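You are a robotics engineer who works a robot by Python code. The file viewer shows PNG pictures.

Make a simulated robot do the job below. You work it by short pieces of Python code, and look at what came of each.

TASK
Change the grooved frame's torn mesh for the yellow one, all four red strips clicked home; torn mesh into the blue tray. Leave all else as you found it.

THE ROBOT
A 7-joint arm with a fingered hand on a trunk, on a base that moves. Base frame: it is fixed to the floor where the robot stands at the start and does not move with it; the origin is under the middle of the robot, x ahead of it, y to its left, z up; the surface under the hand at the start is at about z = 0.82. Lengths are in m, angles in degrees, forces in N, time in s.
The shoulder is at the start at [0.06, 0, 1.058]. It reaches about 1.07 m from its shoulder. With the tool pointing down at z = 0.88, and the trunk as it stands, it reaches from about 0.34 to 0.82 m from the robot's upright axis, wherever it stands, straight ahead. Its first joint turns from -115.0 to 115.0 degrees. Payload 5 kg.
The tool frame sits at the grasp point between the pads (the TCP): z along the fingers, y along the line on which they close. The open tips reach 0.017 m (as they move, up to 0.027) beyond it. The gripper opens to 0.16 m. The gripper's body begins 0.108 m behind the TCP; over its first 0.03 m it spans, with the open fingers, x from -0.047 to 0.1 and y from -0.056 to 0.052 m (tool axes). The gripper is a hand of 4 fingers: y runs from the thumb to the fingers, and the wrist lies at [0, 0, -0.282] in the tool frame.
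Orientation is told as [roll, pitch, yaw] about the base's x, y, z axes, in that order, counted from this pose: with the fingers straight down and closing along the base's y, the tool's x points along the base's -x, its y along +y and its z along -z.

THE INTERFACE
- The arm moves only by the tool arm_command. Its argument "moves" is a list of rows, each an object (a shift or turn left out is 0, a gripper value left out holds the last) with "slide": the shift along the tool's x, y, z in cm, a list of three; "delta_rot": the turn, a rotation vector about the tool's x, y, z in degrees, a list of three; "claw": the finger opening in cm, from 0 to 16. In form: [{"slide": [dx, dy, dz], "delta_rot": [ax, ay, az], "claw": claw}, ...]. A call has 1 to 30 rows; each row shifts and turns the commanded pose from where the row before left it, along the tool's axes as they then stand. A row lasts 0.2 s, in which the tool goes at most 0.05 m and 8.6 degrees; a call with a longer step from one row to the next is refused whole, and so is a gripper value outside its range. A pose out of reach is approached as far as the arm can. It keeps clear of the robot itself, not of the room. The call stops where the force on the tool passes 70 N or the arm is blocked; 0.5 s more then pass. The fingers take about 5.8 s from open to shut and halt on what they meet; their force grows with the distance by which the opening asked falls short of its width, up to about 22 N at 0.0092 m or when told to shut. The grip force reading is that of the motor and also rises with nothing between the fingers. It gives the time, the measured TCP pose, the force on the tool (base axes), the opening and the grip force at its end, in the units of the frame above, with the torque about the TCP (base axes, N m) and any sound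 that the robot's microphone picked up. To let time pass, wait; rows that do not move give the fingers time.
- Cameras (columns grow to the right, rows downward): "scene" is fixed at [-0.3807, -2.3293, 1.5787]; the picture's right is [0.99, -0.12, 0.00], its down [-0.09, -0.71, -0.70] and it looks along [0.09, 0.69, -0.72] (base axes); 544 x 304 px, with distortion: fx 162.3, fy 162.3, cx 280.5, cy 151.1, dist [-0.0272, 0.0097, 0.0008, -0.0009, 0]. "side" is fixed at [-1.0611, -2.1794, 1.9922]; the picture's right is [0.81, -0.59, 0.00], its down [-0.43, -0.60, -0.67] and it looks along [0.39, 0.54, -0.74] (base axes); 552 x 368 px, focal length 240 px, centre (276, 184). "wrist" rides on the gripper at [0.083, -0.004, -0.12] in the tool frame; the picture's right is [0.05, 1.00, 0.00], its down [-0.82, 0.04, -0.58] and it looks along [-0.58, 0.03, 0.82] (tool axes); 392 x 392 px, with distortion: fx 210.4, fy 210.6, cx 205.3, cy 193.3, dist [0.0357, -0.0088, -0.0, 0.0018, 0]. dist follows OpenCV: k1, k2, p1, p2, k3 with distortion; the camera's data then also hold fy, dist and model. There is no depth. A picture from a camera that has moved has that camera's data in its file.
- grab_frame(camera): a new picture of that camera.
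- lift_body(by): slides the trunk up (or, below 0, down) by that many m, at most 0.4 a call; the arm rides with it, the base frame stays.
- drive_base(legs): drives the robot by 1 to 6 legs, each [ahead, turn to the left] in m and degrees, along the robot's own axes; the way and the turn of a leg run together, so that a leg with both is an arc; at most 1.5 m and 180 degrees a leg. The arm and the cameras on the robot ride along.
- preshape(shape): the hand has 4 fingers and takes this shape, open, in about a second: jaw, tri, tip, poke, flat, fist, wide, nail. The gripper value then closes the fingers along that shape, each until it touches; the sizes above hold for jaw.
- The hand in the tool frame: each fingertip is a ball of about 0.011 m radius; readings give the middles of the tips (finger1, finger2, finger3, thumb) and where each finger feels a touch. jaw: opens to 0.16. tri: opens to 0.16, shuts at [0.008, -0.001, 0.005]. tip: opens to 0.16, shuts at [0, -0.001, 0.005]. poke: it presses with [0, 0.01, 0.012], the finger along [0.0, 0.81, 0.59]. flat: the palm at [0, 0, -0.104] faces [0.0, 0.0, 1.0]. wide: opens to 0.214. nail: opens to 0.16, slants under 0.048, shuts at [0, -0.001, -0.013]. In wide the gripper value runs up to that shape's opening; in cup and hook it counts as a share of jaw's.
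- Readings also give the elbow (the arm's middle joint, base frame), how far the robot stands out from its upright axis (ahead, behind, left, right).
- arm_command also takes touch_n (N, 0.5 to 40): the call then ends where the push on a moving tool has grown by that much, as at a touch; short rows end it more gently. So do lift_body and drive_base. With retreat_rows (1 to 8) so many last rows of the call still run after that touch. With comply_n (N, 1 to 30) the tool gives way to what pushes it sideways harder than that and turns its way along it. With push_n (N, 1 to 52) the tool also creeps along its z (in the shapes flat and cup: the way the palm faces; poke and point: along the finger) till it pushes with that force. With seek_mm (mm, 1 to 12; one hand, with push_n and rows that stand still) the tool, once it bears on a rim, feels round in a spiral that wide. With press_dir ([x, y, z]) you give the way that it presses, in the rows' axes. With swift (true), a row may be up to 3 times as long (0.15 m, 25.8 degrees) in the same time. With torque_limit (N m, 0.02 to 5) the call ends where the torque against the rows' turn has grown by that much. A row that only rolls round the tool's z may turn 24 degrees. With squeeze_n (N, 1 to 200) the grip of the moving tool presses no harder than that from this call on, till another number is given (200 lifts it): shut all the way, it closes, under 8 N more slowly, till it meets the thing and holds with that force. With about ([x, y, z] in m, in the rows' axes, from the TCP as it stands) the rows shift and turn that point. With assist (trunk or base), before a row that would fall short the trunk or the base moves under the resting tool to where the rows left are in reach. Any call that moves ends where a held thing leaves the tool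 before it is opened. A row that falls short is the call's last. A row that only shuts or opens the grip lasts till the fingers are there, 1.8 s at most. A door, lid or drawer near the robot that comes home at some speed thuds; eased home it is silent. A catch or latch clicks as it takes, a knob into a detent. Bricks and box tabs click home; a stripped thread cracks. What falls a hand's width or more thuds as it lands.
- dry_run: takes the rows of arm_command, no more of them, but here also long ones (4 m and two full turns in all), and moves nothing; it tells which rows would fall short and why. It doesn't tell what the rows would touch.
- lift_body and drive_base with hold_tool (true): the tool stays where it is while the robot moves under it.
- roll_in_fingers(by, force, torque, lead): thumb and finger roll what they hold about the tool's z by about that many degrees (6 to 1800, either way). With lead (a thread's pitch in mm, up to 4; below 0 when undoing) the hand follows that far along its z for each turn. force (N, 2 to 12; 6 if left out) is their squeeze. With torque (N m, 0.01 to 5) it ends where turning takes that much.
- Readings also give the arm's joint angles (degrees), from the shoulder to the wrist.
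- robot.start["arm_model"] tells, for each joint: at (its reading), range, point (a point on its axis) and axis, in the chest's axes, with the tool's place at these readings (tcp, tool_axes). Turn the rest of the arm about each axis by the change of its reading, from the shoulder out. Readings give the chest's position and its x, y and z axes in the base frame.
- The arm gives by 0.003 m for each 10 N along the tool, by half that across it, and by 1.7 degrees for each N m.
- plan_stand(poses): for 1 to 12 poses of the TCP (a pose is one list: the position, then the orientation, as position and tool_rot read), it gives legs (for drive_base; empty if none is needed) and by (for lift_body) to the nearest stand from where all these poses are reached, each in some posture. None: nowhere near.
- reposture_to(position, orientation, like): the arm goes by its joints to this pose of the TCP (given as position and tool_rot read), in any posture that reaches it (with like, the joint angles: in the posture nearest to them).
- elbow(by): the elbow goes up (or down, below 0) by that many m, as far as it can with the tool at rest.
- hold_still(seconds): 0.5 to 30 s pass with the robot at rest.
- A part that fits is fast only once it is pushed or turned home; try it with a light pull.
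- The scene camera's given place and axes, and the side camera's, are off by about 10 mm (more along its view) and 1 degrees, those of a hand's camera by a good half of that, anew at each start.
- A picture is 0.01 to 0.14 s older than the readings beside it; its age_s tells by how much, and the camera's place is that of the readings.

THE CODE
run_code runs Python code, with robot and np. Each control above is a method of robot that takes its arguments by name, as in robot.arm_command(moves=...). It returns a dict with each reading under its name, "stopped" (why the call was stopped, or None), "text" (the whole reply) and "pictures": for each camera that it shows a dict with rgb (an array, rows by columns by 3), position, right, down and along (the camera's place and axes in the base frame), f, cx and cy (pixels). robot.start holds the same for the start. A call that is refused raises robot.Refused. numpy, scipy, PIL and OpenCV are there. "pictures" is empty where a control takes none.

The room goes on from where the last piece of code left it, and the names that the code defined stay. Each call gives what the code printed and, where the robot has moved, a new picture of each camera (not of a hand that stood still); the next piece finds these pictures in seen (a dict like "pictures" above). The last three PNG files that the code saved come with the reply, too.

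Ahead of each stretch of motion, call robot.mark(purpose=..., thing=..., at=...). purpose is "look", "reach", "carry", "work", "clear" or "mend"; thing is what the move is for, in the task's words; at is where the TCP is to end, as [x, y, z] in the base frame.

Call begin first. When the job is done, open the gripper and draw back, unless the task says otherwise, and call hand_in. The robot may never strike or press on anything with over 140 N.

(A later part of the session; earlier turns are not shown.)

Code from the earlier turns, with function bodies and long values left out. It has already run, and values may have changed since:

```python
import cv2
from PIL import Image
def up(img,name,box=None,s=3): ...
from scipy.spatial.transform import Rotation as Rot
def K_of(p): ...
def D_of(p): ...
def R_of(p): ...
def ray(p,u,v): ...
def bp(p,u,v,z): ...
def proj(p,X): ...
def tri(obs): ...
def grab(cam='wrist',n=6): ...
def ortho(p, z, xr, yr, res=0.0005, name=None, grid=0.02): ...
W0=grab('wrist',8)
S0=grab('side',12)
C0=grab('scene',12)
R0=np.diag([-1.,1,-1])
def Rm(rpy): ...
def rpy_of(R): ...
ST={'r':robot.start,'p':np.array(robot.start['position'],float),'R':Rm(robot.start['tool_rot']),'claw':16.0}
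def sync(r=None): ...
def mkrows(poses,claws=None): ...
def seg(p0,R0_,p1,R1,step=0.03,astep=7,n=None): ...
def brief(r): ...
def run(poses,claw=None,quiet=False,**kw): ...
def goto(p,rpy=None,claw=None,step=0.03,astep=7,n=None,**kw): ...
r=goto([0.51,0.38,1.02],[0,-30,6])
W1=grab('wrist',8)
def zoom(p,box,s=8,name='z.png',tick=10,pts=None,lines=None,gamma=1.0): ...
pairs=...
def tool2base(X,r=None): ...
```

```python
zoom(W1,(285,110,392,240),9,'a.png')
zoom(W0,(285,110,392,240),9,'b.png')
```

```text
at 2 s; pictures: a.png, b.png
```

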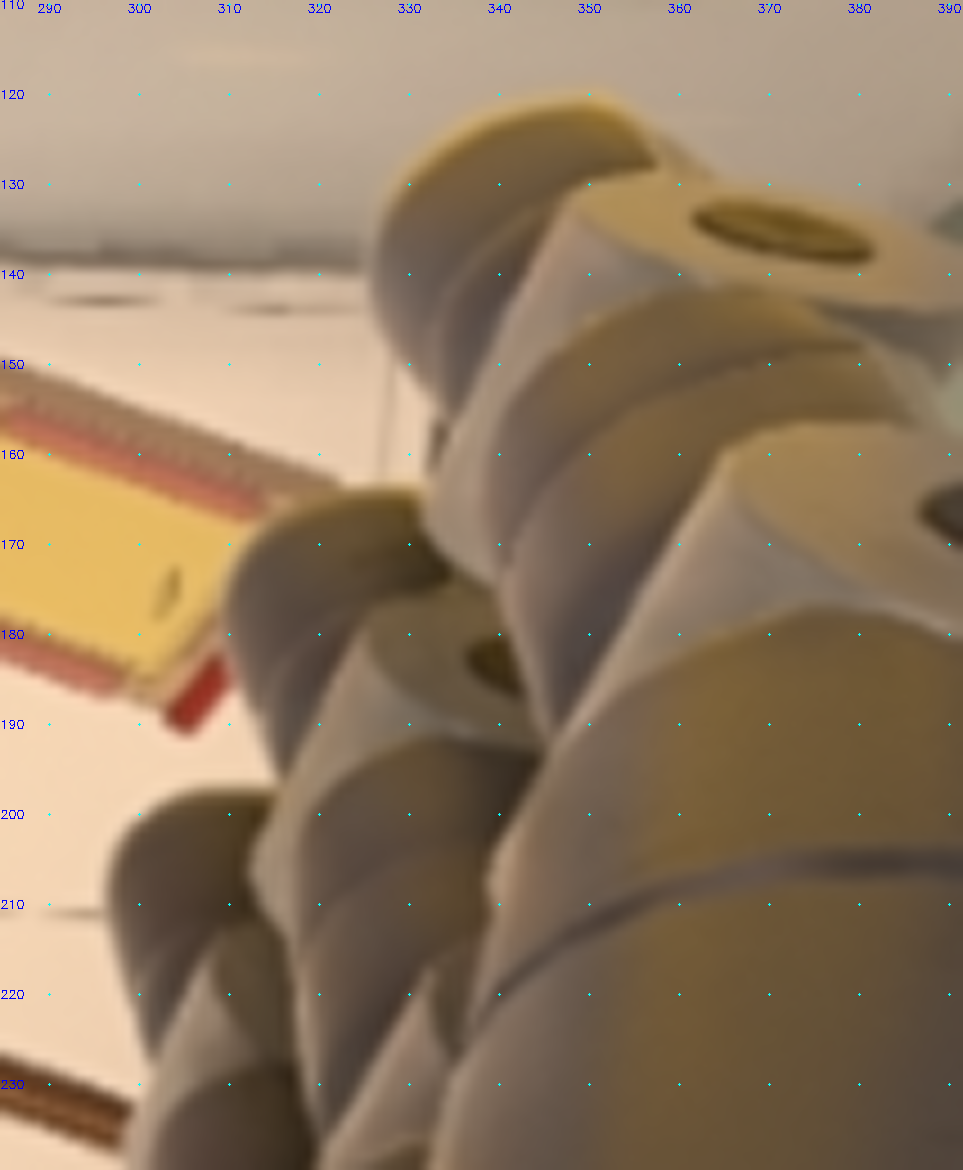

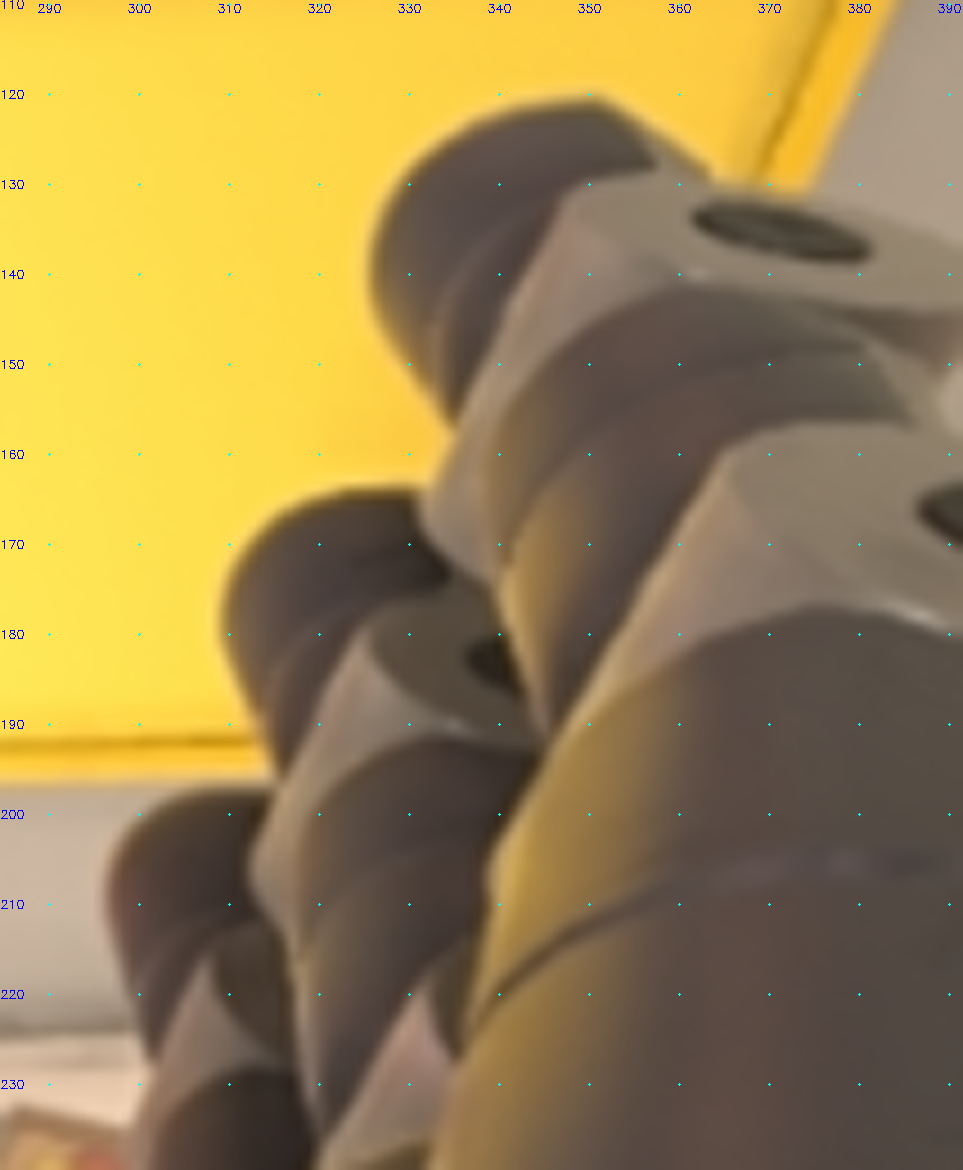

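```python
from scipy.optimize import least_squares
# nominal mount from start
_R=Rm(robot.start['tool_rot']); _p=np.array(robot.start['position']); _c=robot.start['pictures']['wrist']
print(_R.T@(_c['position']-_p), _R.T@R_of(_c))
_R1=Rm(r['tool_rot']); print(_R1.T@(W1['position']-np.array(r['position'])), _R1.T@R_of(W1))
MT=(_R.T@(_c['position']-_p)+_R1.T@(W1['position']-np.array(r['position'])))/2
MR=Rot.from_matrix([_R.T@R_of(_c),_R1.T@R_of(W1)]).mean().as_matrix()
def fix(p,m,e=np.zeros(6)):
    q=dict(p); R=Rot.from_matrix(R_of(p)).as_matrix(); d=m+e
    q['position']=np.array(p['position'])+R@d[:3]; R=R@Rot.from_rotvec(d[3:]).as_matrix()
    q['right'],q['down'],q['along']=R.T; return q
TOOLCAM=dict(W0); TOOLCAM['position']=MT; TOOLCAM['right'],TOOLCAM['down'],TOOLCAM['along']=MR.T
SIL=[([0.03,0.0903,0.0063],[(325.5,139),(327,132.5),(330,127.8),(335,123.8),(340,121.7)]),
([0,0.0903,0.0063],[(309,178),(310.5,172),(314,167.7),(320,164.6)]),
([-0.03,0.0903,0.0063],[(296.2,209),(297.5,203.5),(300,200.3),(305,197.7)]),
([0,-0.0922,0.0037],[(89.5,166),(88.5,159.5),(85,153.7),(80,150),(73,147.2)])]
VIEWS={'W0':W0,'W1':W1}
PAR=dict(cx=.55,cy=.19,th=.1,A=.11,B=.155,zf=.84,zs=.852,w=.01,Ll=.1,Ls=.065,a=.095,b=.135,ra=.085,rb=.125,sL=0,sR=0,sF=0,sN=0)
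def F2B(P,u,v,z):
    c,s=np.cos(P['th']),np.sin(P['th']); return np.array([P['cx']+c*u-s*v,P['cy']+s*u+c*v,z])
def model(P,k):
    t,i,j=k  # i: far(+)/near(-), j: left(+)/right(-)
    if t=='fr': return F2B(P,i*P['A'],j*P['B'],P['zf'])
    if t=='re': return F2B(P,i*P['ra'],j*P['rb'],P['zf'])
    if t=='L': return F2B(P,i*P['Ls']+P['sL'],P['b']+j*P['w'],P['zs'])
    if t=='R': return F2B(P,i*P['Ls']+P['sR'],-P['b']+j*P['w'],P['zs'])
    if t=='F': return F2B(P,P['a']+i*P['w'],j*P['Ll']+P['sF'],P['zs'])
    if t=='N': return F2B(P,-P['a']+i*P['w'],j*P['Ll']+P['sN'],P['zs'])
OBS=[('W0',('L',1,-1),188.5,210.2),('W1',('L',1,-1),158.7,111.3),('W0',('L',1,1),199.2,209.6),('W1',('L',1,1),173.5,112),
('W0',('L',-1,-1),180.2,149.6),('W0',('L',-1,1),192.8,149),
('W0',('F',-1,1),179.5,220.4),('W1',('F',-1,1),147.3,123.8),('W0',('F',1,1),180.8,228.5),('W1',('F',1,1),150,133.2),
('W0',('fr',1,1),204.5,225.5),('W1',('fr',1,1),181,132),('W0',('re',1,1),192.3,217.3),('W1',('re',1,1),165,121),
('W0',('fr',-1,1),193.5,111.7),('W0',('fr',-1,-1),0.8,124),('W0',('re',-1,1),179.5,129),('W0',('re',-1,-1),24.7,138),
('W0',('N',-1,1),160,120.7),('W0',('N',1,1),163,135),('W0',('N',-1,-1),30.8,128.7),('W0',('N',1,-1),37.3,142.7)]
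for k in ['screw','ycorner','tabbot','tabtop','tabtopfar','blob','poster']:
    OBS+=[('W0',k,*pairs[k][0]),('W1',k,*pairs[k][1])]
EXTRA=[]
M=np.zeros(6); FREE={}
def solve(silw=1/0.0007,verbose=True):
    global M,PAR,FREE,EV
    pk=list(PAR); vk=list(VIEWS); fk=sorted({o[1] for o in OBS if isinstance(o[1],str)})
    for k in fk:
        if k not in FREE: FREE[k]=tri([(fix(VIEWS[o[0]],M),o[2],o[3]) for o in OBS if o[1]==k])[0]
    x0=np.concatenate([M,[PAR[k] for k in pk],np.zeros(6*len(vk))]+[FREE[k] for k in fk])
    def unpack(x):
        m=x[:6];P=dict(zip(pk,x[6:6+len(pk)]));i=6+len(pk)
        E={k:x[i+6*n:i+6*n+6] for n,k in enumerate(vk)};i+=6*len(vk)
        return m,P,E,{k:x[i+3*n:i+3*n+3] for n,k in enumerate(fk)}
    def res(x):
        m,P,E,Fp=unpack(x); C={k:fix(VIEWS[k],m,E[k]) for k in vk}; o=[]
        for v,k,u,w in OBS:
            o+=list((proj(C[v],Fp[k] if isinstance(k,str) else model(P,k))[0]-[u,w])/0.4)
        tc=fix(TOOLCAM,m)
        for c,pts in SIL:
            for u,v in pts:
                oo,d=ray(tc,u,v); o.append((np.linalg.norm(np.cross(np.array(c)-oo,d))-0.011)*silw)
        o+=list(m[:3]/0.006)+list(m[3:]/0.011)
        for k in vk: o+=list(E[k][:3]/0.0004)+list(E[k][3:]/0.0017)
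        o+=[P[k]/0.001 for k in('sL','sR','sF','sN')]
        for f in EXTRA: o.append(f(P,Fp))
        return np.array(o)
    s=least_squares(res,x0,x_scale=0.01,loss='soft_l1',f_scale=2)
    M,PAR,EV,FREE=unpack(s.x); sd=np.sqrt(np.diag(np.linalg.pinv(s.jac.T@s.jac)))
    if verbose:
        print('mount',M[:3],np.degrees(M[3:]),'sd',sd[:3],np.degrees(sd[3:6]))
        print({k:(round(float(PAR[k]),4),round(float(sd[6+i]),4)) for i,k in enumerate(pk)},'th',np.degrees(PAR['th']))
        print({k:v.round(4).tolist() for k,v in FREE.items()})
        rr=s.fun[:2*len(OBS)].reshape(-1,2)*0.4; print('rms',rr.std(),[(OBS[i][:2],rr[i].round(1)) for i in range(len(OBS)) if np.abs(rr[i]).max()>1])
        print('sil mm',(s.fun[2*len(OBS):2*len(OBS)+sum(len(a[1]) for a in SIL)]/silw*1000).round(1))
solve(1e-3); solve()
```

```text
[ 0.0835 -0.0047 -0.1203] [[ 0.051  -0.8146 -0.5777]
 [ 0.9987  0.0416  0.0295]
 [ 0.0001 -0.5785  0.8157]]
[ 0.0831 -0.0034 -0.1187] [[ 0.0544 -0.8155 -0.5761]
 [ 0.9985  0.0438  0.0322]
 [-0.0011 -0.577   0.8167]]
mount [ 0.0015  0.0029 -0.009 ] [ 0.021  -0.0035 -0.1553] sd [0.006  0.0055 0.0035] [0.4694 0.3834 0.3834]
{'cx': (0.5717, 0.0054), 'cy': (0.1834, 0.0096), 'th': (0.1215, 0.007), 'A': (0.1265, 0.0043), 'B': (0.1598, 0.0054), 'zf': (0.8268, 0.0127), 'zs': (0.8391, 0.0123), 'w': (0.0114, 0.0004), 'Ll': (0.1061, 0.0036), 'Ls': (0.0684, 0.0024), 'a': (0.1079, 0.0037), 'b': (0.1421, 0.0048), 'ra': (0.1008, 0.0035), 'rb': (0.1341, 0.0045), 'sL': (-0.0001, 0.0005), 'sR': (0.0, 0.001), 'sF': (0.0007, 0.0007), 'sN': (0.0001, 0.0006)} th 6.963745564526527
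{'blob': [0.6205, 0.284, 0.8267], 'poster': [0.7367, 0.2297, 0.8067], 'screw': [0.6363, 0.3663, 0.8037], 'tabbot': [0.5471, 0.2726, 0.8277], 'tabtop': [0.5458, 0.2734, 0.8551], 'tabtopfar': [0.5738, 0.2764, 0.8523], 'ycorner': [0.6159, 0.3981, 0.8008]}
rms 0.1712011491090609 []
sil mm [ 1.1  4.3  6.4  8.   8.8  0.8  3.9  6.   7.4  0.6  3.5  5.1  6.4  2.1
  5.7  8.7 10.4 11.8]
mount [ 0.0009  0.012  -0.0028] [-0.0741  0.1498 -0.9161] sd [0.0012 0.0011 0.0006] [0.3914 0.3346 0.1947]
{'cx': (0.5712, 0.0048), 'cy': (0.1936, 0.0035), 'th': (0.1349, 0.0038), 'A': (0.1188, 0.0025), 'B': (0.1504, 0.0029), 'zf': (0.8496, 0.0061), 'zs': (0.8612, 0.0059), 'w': (0.0107, 0.0003), 'Ll': (0.1, 0.002), 'Ls': (0.0642, 0.0014), 'a': (0.1013, 0.0022), 'b': (0.134, 0.0026), 'ra': (0.0946, 0.002), 'rb': (0.1263, 0.0024), 'sL': (-0.0002, 0.0005), 'sR': (0.0, 0.001), 'sF': (0.0007, 0.0006), 'sN': (0.0004, 0.0005)} th 7.727847442455636
{'blob': [0.6162, 0.289, 0.8492], 'poster': [0.7234, 0.2397, 0.8332], 'screw': [0.6295, 0.3663, 0.8279], 'tabbot': [0.5484, 0.2771, 0.8483], 'tabtop': [0.5475, 0.2779, 0.8737], 'tabtopfar': [0.5735, 0.2812, 0.8717], 'ycorner': [0.6099, 0.3958, 0.8251]}
rms 0.17688700538987567 []
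sil mm [-0.3  0.1  0.3  0.3  0.1  0.   0.1 -0.1 -0.5  0.1  0.  -0.1 -0.7 -0.1
 -0.1  0.1  0.1  0.4]
at 2 s; pictures: none, as the robot has not moved
```

```python
ortho(S0,0.82,(0.25,1.15),(-0.6,0.9),0.00125,'a.png',0.1)
ortho(C0,0.82,(0.25,1.15),(-0.6,0.9),0.00125,'b.png',0.1)
ortho(fix(W1,M),0.82,(0.35,1.05),(-0.2,0.85),0.0009,'c.png',0.05)
c=fix(W1,M)
for n,(u,v) in {'bl':(112.5,133),'br':(327,139.5)}.items(): print(n,bp(c,u,v,0.82))
print(ray(c,112.5,284))
```

```text
bl [0.7358 0.2254 0.82  ]
br [0.6689 0.6338 0.82  ]
(array([0.3826, 0.3646, 1.094 ]), array([ 0.975 , -0.2217, -0.0143]))
at 2 s; pictures: a.png, b.png, c.png
```

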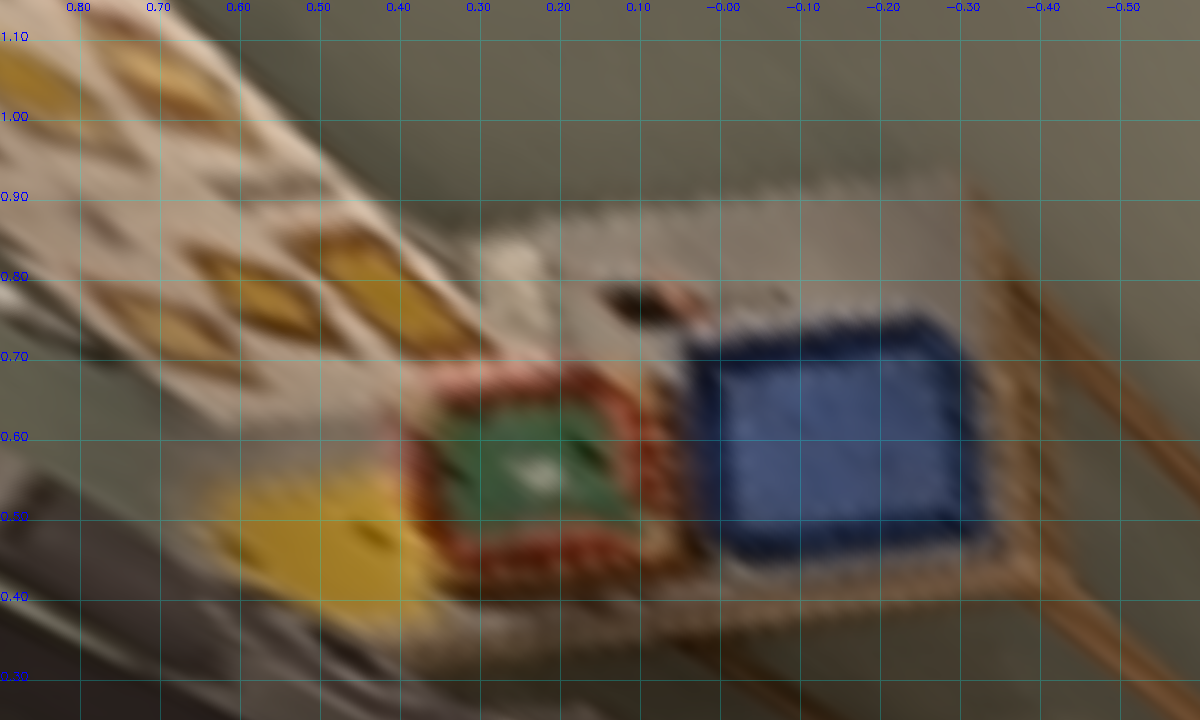

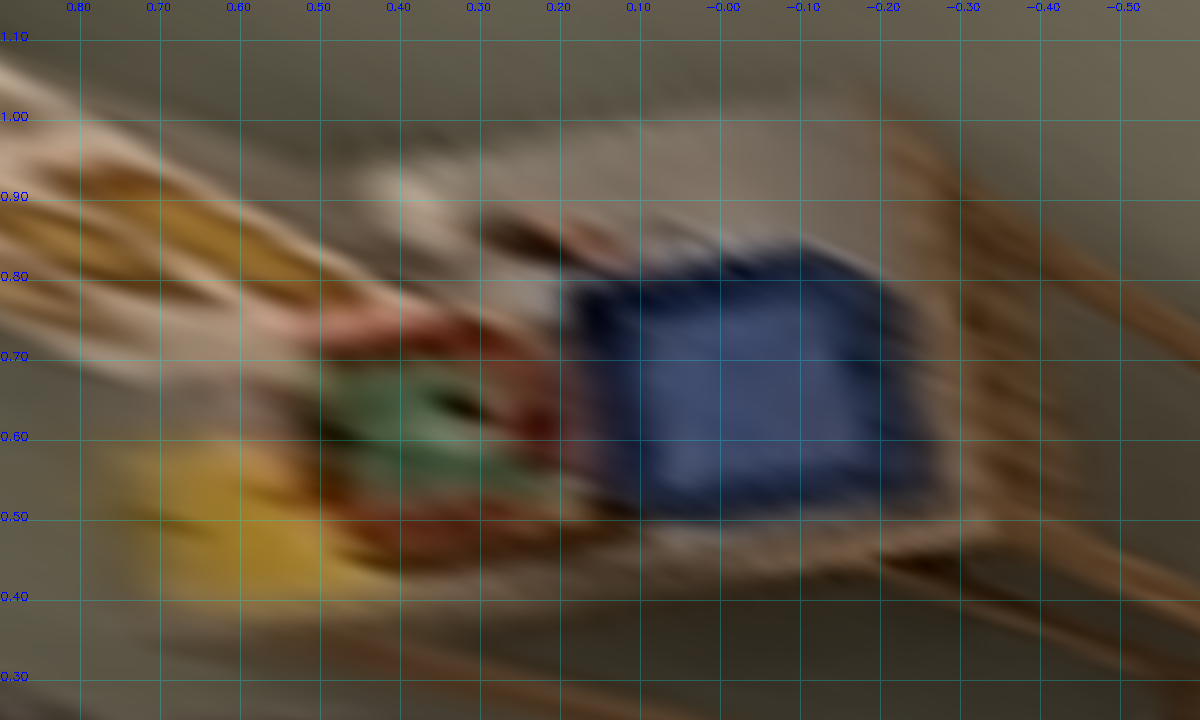

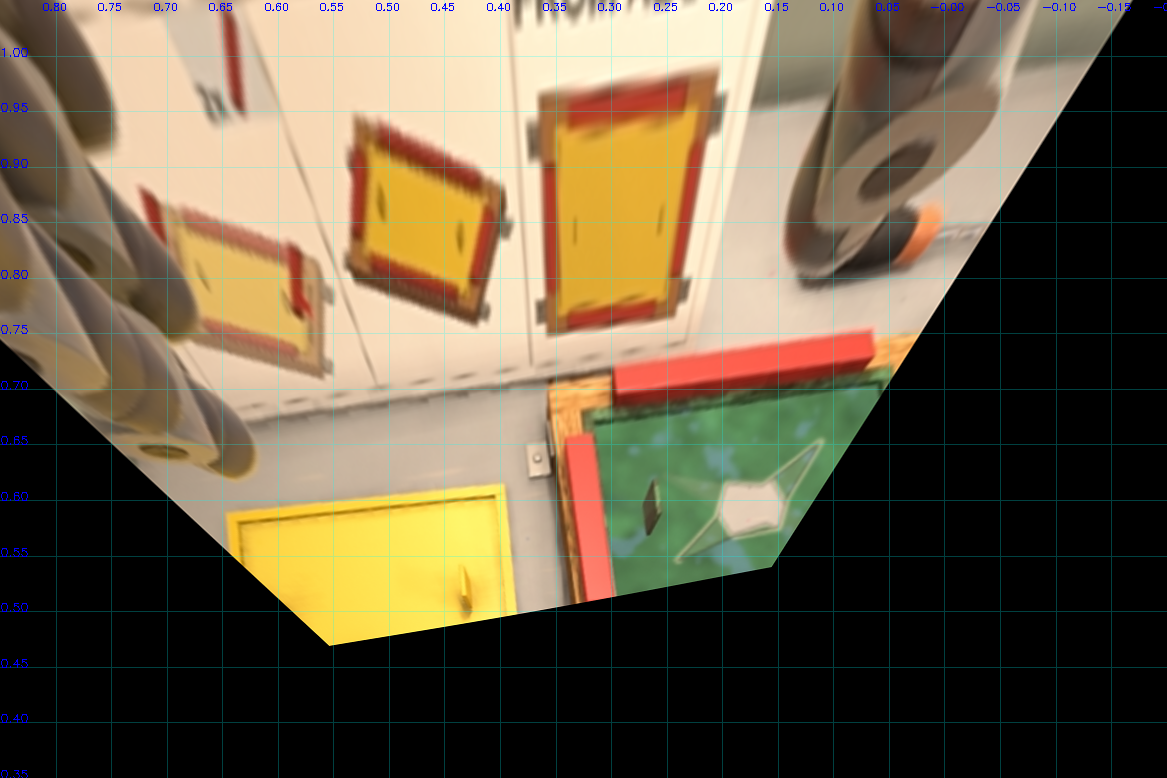

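```python
th=np.degrees(PAR['th'])
poses=[[*F2B(PAR,0,.134,.87),0,0,th],[*F2B(PAR,0,-.134,.87),0,0,th],[*F2B(PAR,.101,0,.87),0,0,th-90],[*F2B(PAR,-.101,0,.87),0,0,th-90],
[.637,.5,.84,0,0,th-90],[.628,.6,.84,0,0,th-90],[*F2B(PAR,.165,-.11,.84),0,0,th-90],[*F2B(PAR,.19,-.4,.84),0,0,th-90],[*F2B(PAR,.25,-.42,.84),0,0,th-90],[.5,.51,.85,0,0,th],[.62,-.17,.86,0,0,th]]
poses=[[float(a) for a in p] for p in poses]
print(robot.plan_stand(poses=poses))
for p in poses:
    d=robot.dry_run(moves=mkrows([(np.array(p[:3]),Rm(p[3:]))])); print(np.round(p,3),d['text'])
zoom(W1,(110,200,250,280),9,'a.png')
```

```text
{'stopped': None, 'text': 'legs: [[0.225, 0.0], [0.0, 15.0]]\nby: -0.1', 'legs': [[0.225, 0.0], [0.0, 15.0]], 'by': -0.1, 'pictures': {}}
[0.553 0.326 0.87  0.    0.    7.728] every row is in reach
fingertips at the last pose, as now bent (base frame): [[0.512, 0.411, 0.864], [0.542, 0.415, 0.864], [0.571, 0.419, 0.864], [0.566, 0.235, 0.866]]
[0.589 0.061 0.87  0.    0.    7.728] every row is in reach
fingertips at the last pose, as now bent (base frame): [[0.548, 0.145, 0.864], [0.578, 0.149, 0.864], [0.607, 0.153, 0.864], [0.602, -0.031, 0.867]]
[  0.671   0.207   0.87    0.      0.    -82.272] every row is in reach
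fingertips at the last pose, as now bent (base frame): [[0.757, 0.248, 0.865], [0.761, 0.219, 0.865], [0.765, 0.189, 0.865], [0.581, 0.194, 0.866]]
[  0.471   0.18    0.87    0.      0.    -82.272] every row is in reach
fingertips at the last pose, as now bent (base frame): [[0.557, 0.221, 0.864], [0.561, 0.191, 0.864], [0.565, 0.162, 0.864], [0.381, 0.167, 0.866]]
[  0.637   0.5     0.84    0.      0.    -82.272] every row is in reach
fingertips at the last pose, as now bent (base frame): [[0.723, 0.541, 0.835], [0.727, 0.511, 0.835], [0.731, 0.482, 0.835], [0.547, 0.487, 0.836]]
[  0.628   0.6     0.84    0.      0.    -82.272] would fall short: row 1 (row 1: the arm is stretched; short by 0.052 m and 15.0 degrees; no clear posture reaches the last pose from here; it does with the base 0.2 m ahead and 0.0 to the left; it does with the tool turned by [24.0, -18.0, 0.0] degrees about the base axes; with assist the robot looks for a place from which the rows are in reach)
fingertips at the last pose, as now bent (base frame): [[0.714, 0.641, 0.834], [0.718, 0.611, 0.834], [0.722, 0.582, 0.834], [0.538, 0.587, 0.836]]
[  0.749   0.107   0.84    0.      0.    -82.272] every row is in reach
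fingertips at the last pose, as now bent (base frame): [[0.835, 0.148, 0.835], [0.839, 0.118, 0.835], [0.843, 0.088, 0.835], [0.659, 0.094, 0.837]]
[  0.813  -0.177   0.84    0.      0.    -82.272] every row is in reach
fingertips at the last pose, as now bent (base frame): [[0.899, -0.136, 0.835], [0.903, -0.166, 0.835], [0.907, -0.196, 0.835], [0.723, -0.19, 0.837]]
[  0.875  -0.189   0.84    0.      0.    -82.272] would fall short: row 1 (row 1: the arm is stretched; short by 0.065 m and 9.0 degrees; no clear posture reaches the last pose from here; it does with the base 0.2 m ahead and 0.0 to the left; it does with the tool turned by [4.0, -30.0, 0.0] degrees about the base axes; with assist the robot looks for a place from which the rows are in reach)
fingertips at the last pose, as now bent (base frame): [[0.961, -0.148, 0.835], [0.965, -0.178, 0.835], [0.969, -0.207, 0.835], [0.785, -0.202, 0.837]]
[0.5   0.51  0.85  0.    0.    7.728] every row is in reach
fingertips at the last pose, as now bent (base frame): [[0.459, 0.594, 0.844], [0.489, 0.599, 0.844], [0.518, 0.603, 0.844], [0.513, 0.418, 0.846]]
[ 0.62  -0.17   0.86   0.     0.     7.728] every row is in reach
fingertips at the last pose, as now bent (base frame): [[0.579, -0.086, 0.855], [0.608, -0.082, 0.855], [0.638, -0.077, 0.855], [0.633, -0.262, 0.857]]
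at 2 s; pictures: scene, wrist, side, a.png
```

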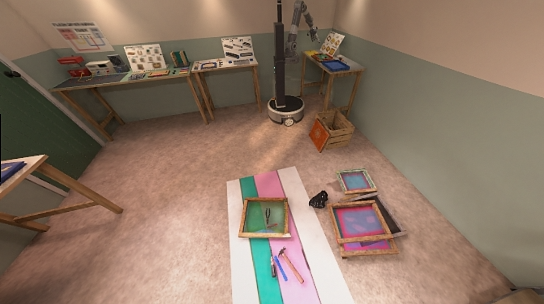

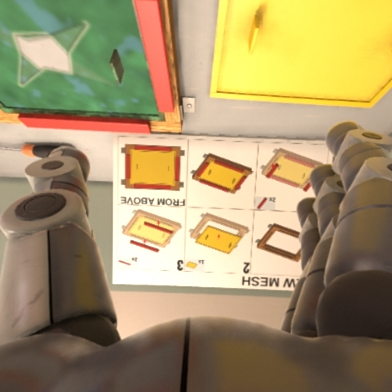

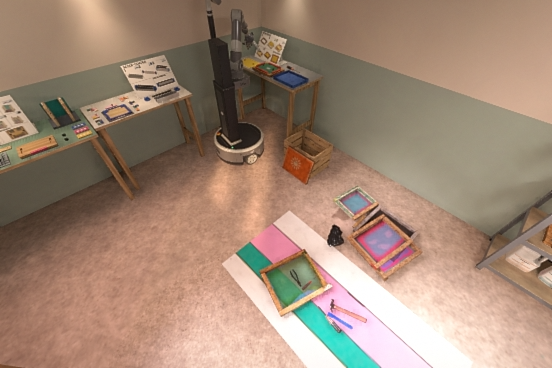

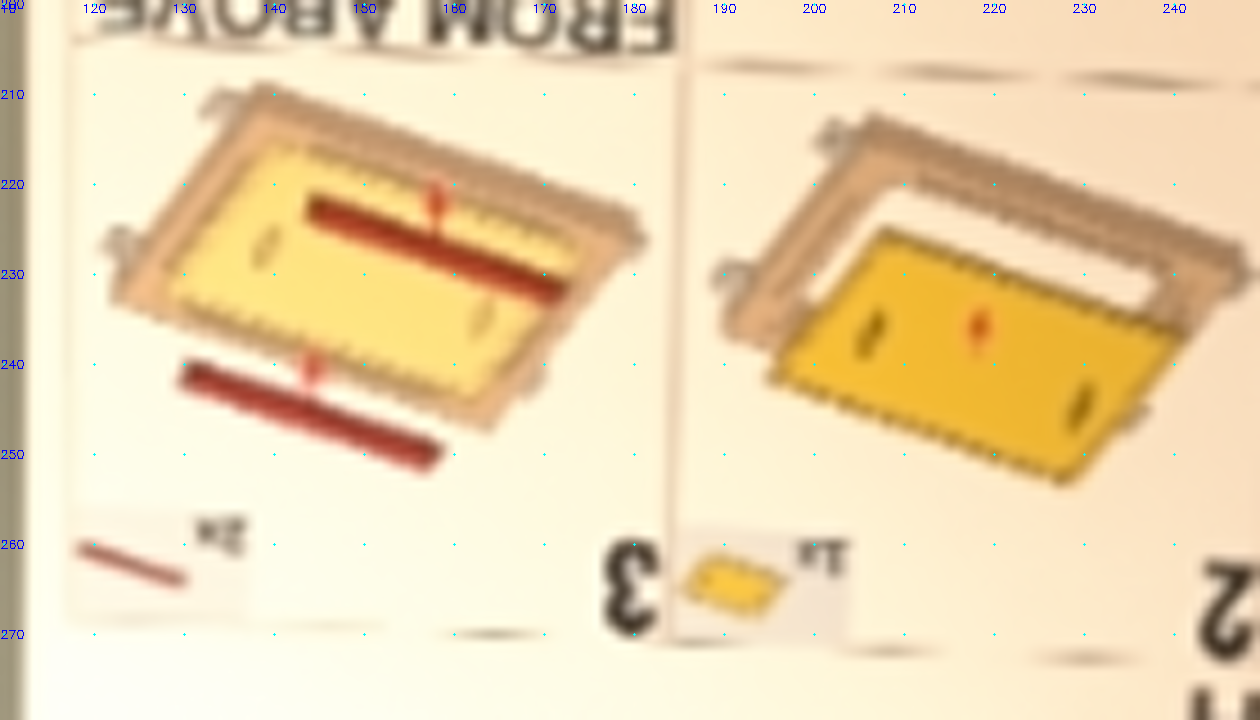

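```python
g=F2B(PAR,0,PAR['b'],0.915)
robot.mark(purpose='reach',thing='left short red strip',at=[float(g[0]),float(g[1]),0.868])
r=robot.drive_base(legs=[[0.10,0]]); ST['r']=r; sync(r); print(r['text'])
W2=grab('wrist',8)
r=goto(g,[0,0,th],claw=4.5,n=16)
W3=grab('wrist',8)
def frame_lines(P,which='LRFN'):
    L=[]
    for t in ['fr','re']+list(which):
        c=[model(P,(t,i,j)) for i,j in[(1,1),(1,-1),(-1,-1),(-1,1)]]
        L+=[(c[i],c[(i+1)%4]) for i in range(4)]
    return L
zoom(fix(W2,M),(0,0,392,392),3,'a.png',20,lines=frame_lines(PAR))
zoom(fix(W3,M),(0,0,392,392),3,'b.png',20,lines=frame_lines(PAR),pts=tool2base(r['fingertips']))
```

```text
clock: 2.7
position: [0.6056, 0.3834, 1.0202]
tool_rot: [-0.3, -30.0, 6.3]
wrist_force: [-0.3, 0.1, 0.4]
wrist_torque: [0.0, -0.07, -0.03]
gripper_width: 0.16
gripper_force: 0.2
shape: jaw
fingertips: [[0.0301, 0.0897, 0.0062], [-0.0004, 0.0903, 0.0058], [-0.0308, 0.0906, 0.0061], [-0.0001, -0.0918, 0.0035]]
joint angles: [-32.5, 12.8, 19.5, 108.0, -50.8, 51.1, -35.0]
elbow: [0.2537, 0.0776, 1.4259]
trunk travel left (down, up): [-0.667, 0.323]
robot x, y, heading: [0.098, -0.006, 0.1]
stands out: [0.544, 0.302, 0.487, 0.345]
chest position: [0.0972, 0.0004, 1.0584]
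chest axes: [[1.0, 0.0042, 0.0014], [-0.0042, 1.0, -0.0001], [-0.0014, 0.0001, 1.0]]
clock: 6.3
position: [0.5552, 0.3284, 0.9147]
tool_rot: [0.1, 0.2, 7.7]
wrist_force: [-0.3, -0.1, -0.8]
wrist_torque: [-0.06, -0.02, 0.02]
gripper_width: 0.0456
gripper_force: 0.2
fingertips: [[0.0304, 0.0327, 0.006], [-0.0001, 0.0329, 0.0056], [-0.0293, 0.0337, 0.0066], [0.0004, -0.0358, 0.0041]]
joint angles: [-19.2, 22.8, 24.2, 106.1, -28.1, 62.5, -66.0]
joints allow a turn about the tool's z of: [360.0, -120.0]
at 6 s; pictures: scene, wrist, side, a.png, b.png
```

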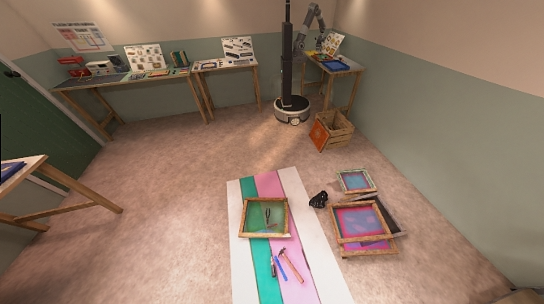

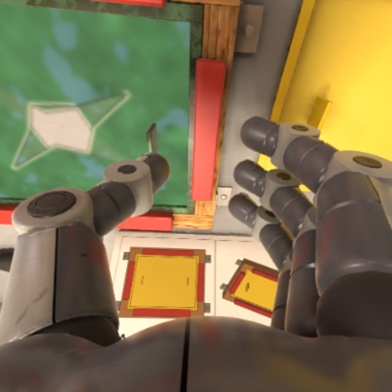

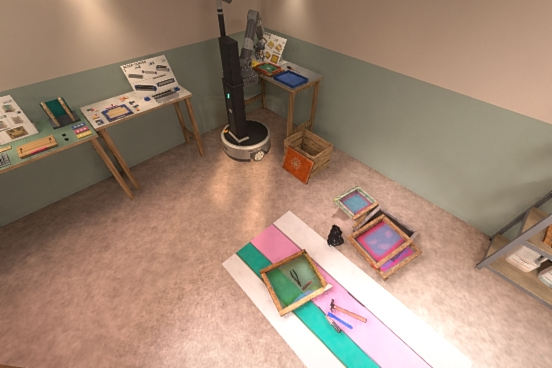

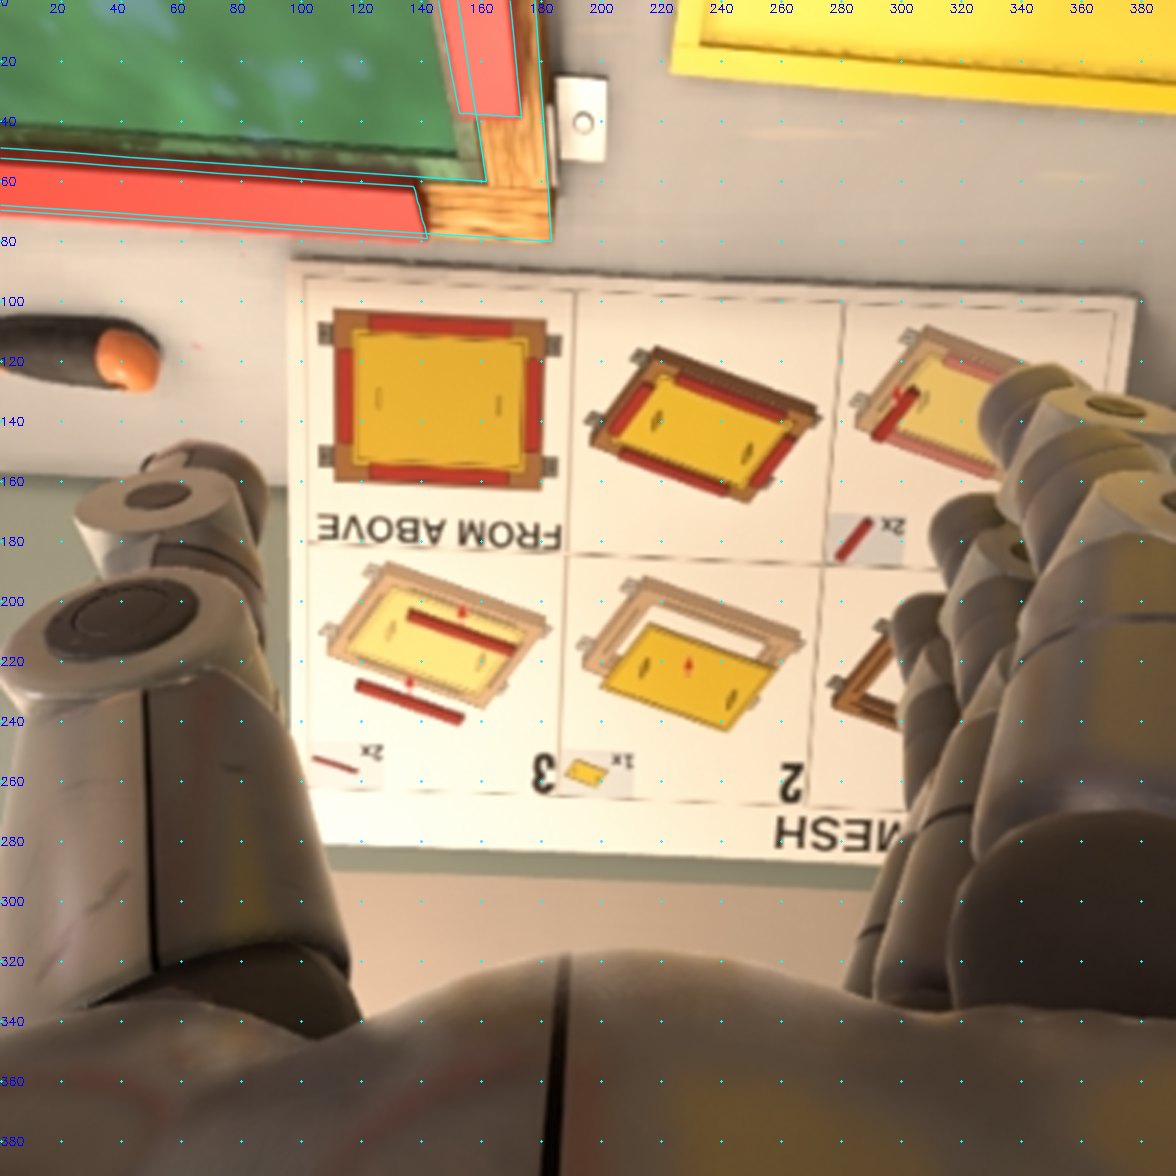

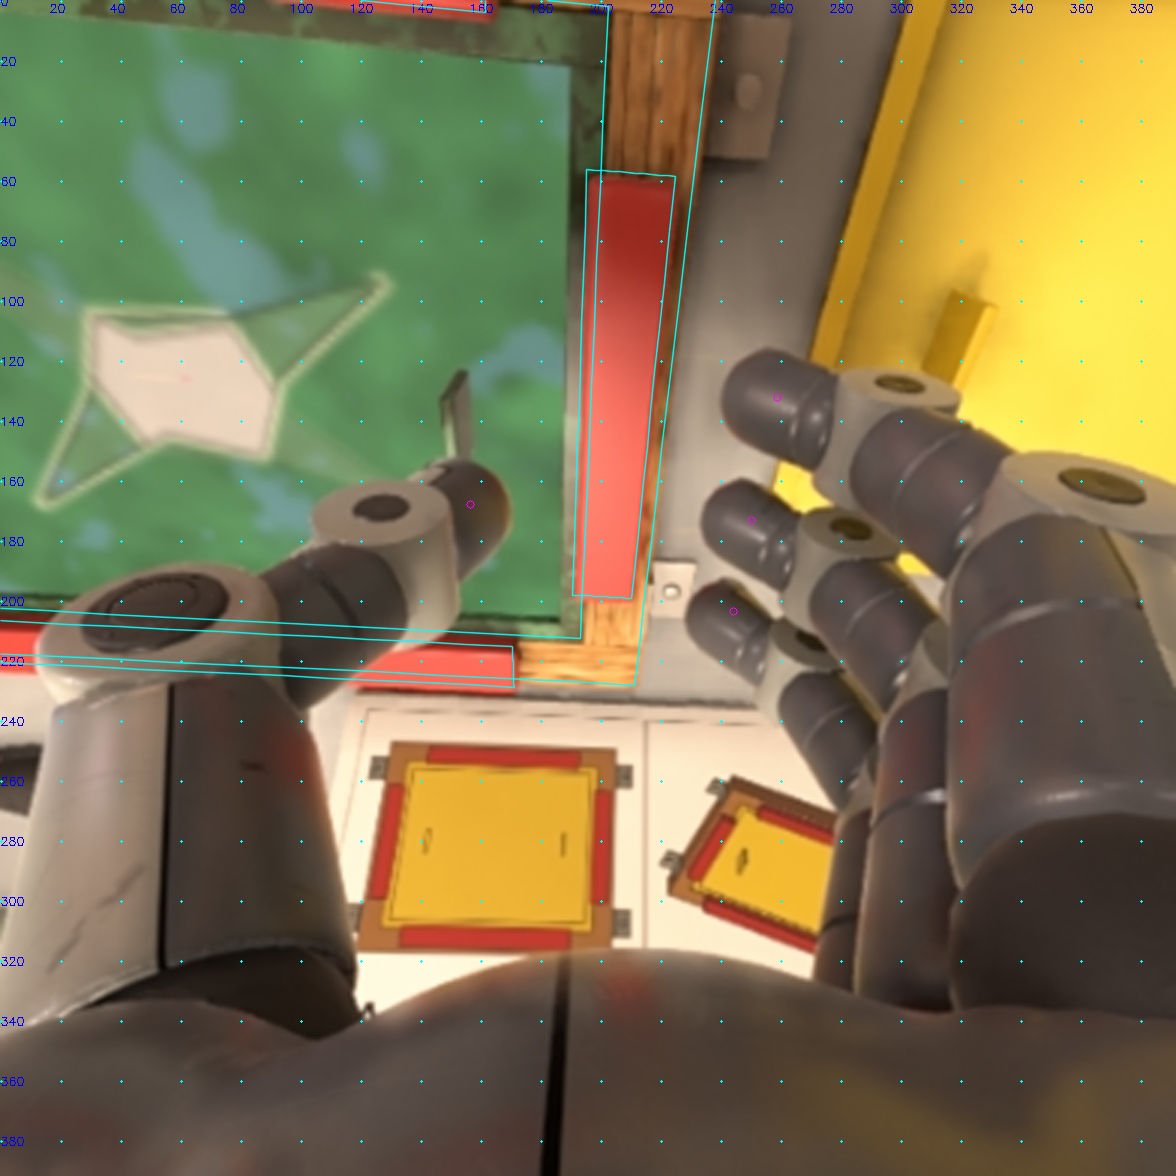

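```python
tc=fix(TOOLCAM,M)
def bpx(u,v,x):
    o,d=ray(fix(TOOLCAM,M),u,v); return o+d*(x-o[0])/d[0]
for n,a in {'th_dist':(126.5,168.5,.0115),'th_kn':(51,204,.014),'f1_dist':(299.5,127.5,.0415),'f1_kn':(367,161,.044),'f2_dist':(283,175.5,.0115),'th_dist open':(52,165,.0115),'th_kn open':(40,206,.014),'f1_dist open':(371.5,135,.0415)}.items(): print(n,bpx(*a))
zoom(W3,(130,0,270,130),9,'a.png',gamma=.7)
zoom(W3,(130,115,270,245),9,'b.png')
zoom(W2,(90,0,240,100),8,'c.png')
```

```text
th_dist [ 0.0115 -0.0462 -0.018 ]
th_kn [ 0.014  -0.0657 -0.0569]
f1_dist [ 0.0415  0.0492 -0.0153]
f1_kn [ 0.044   0.057  -0.0587]
f2_dist [ 0.0115  0.0491 -0.0148]
th_dist open [ 0.0115 -0.0878 -0.0196]
th_kn open [ 0.014  -0.0692 -0.0586]
f1_dist open [ 0.0415  0.0841 -0.0209]
at 6 s; pictures: a.png, b.png, c.png
```

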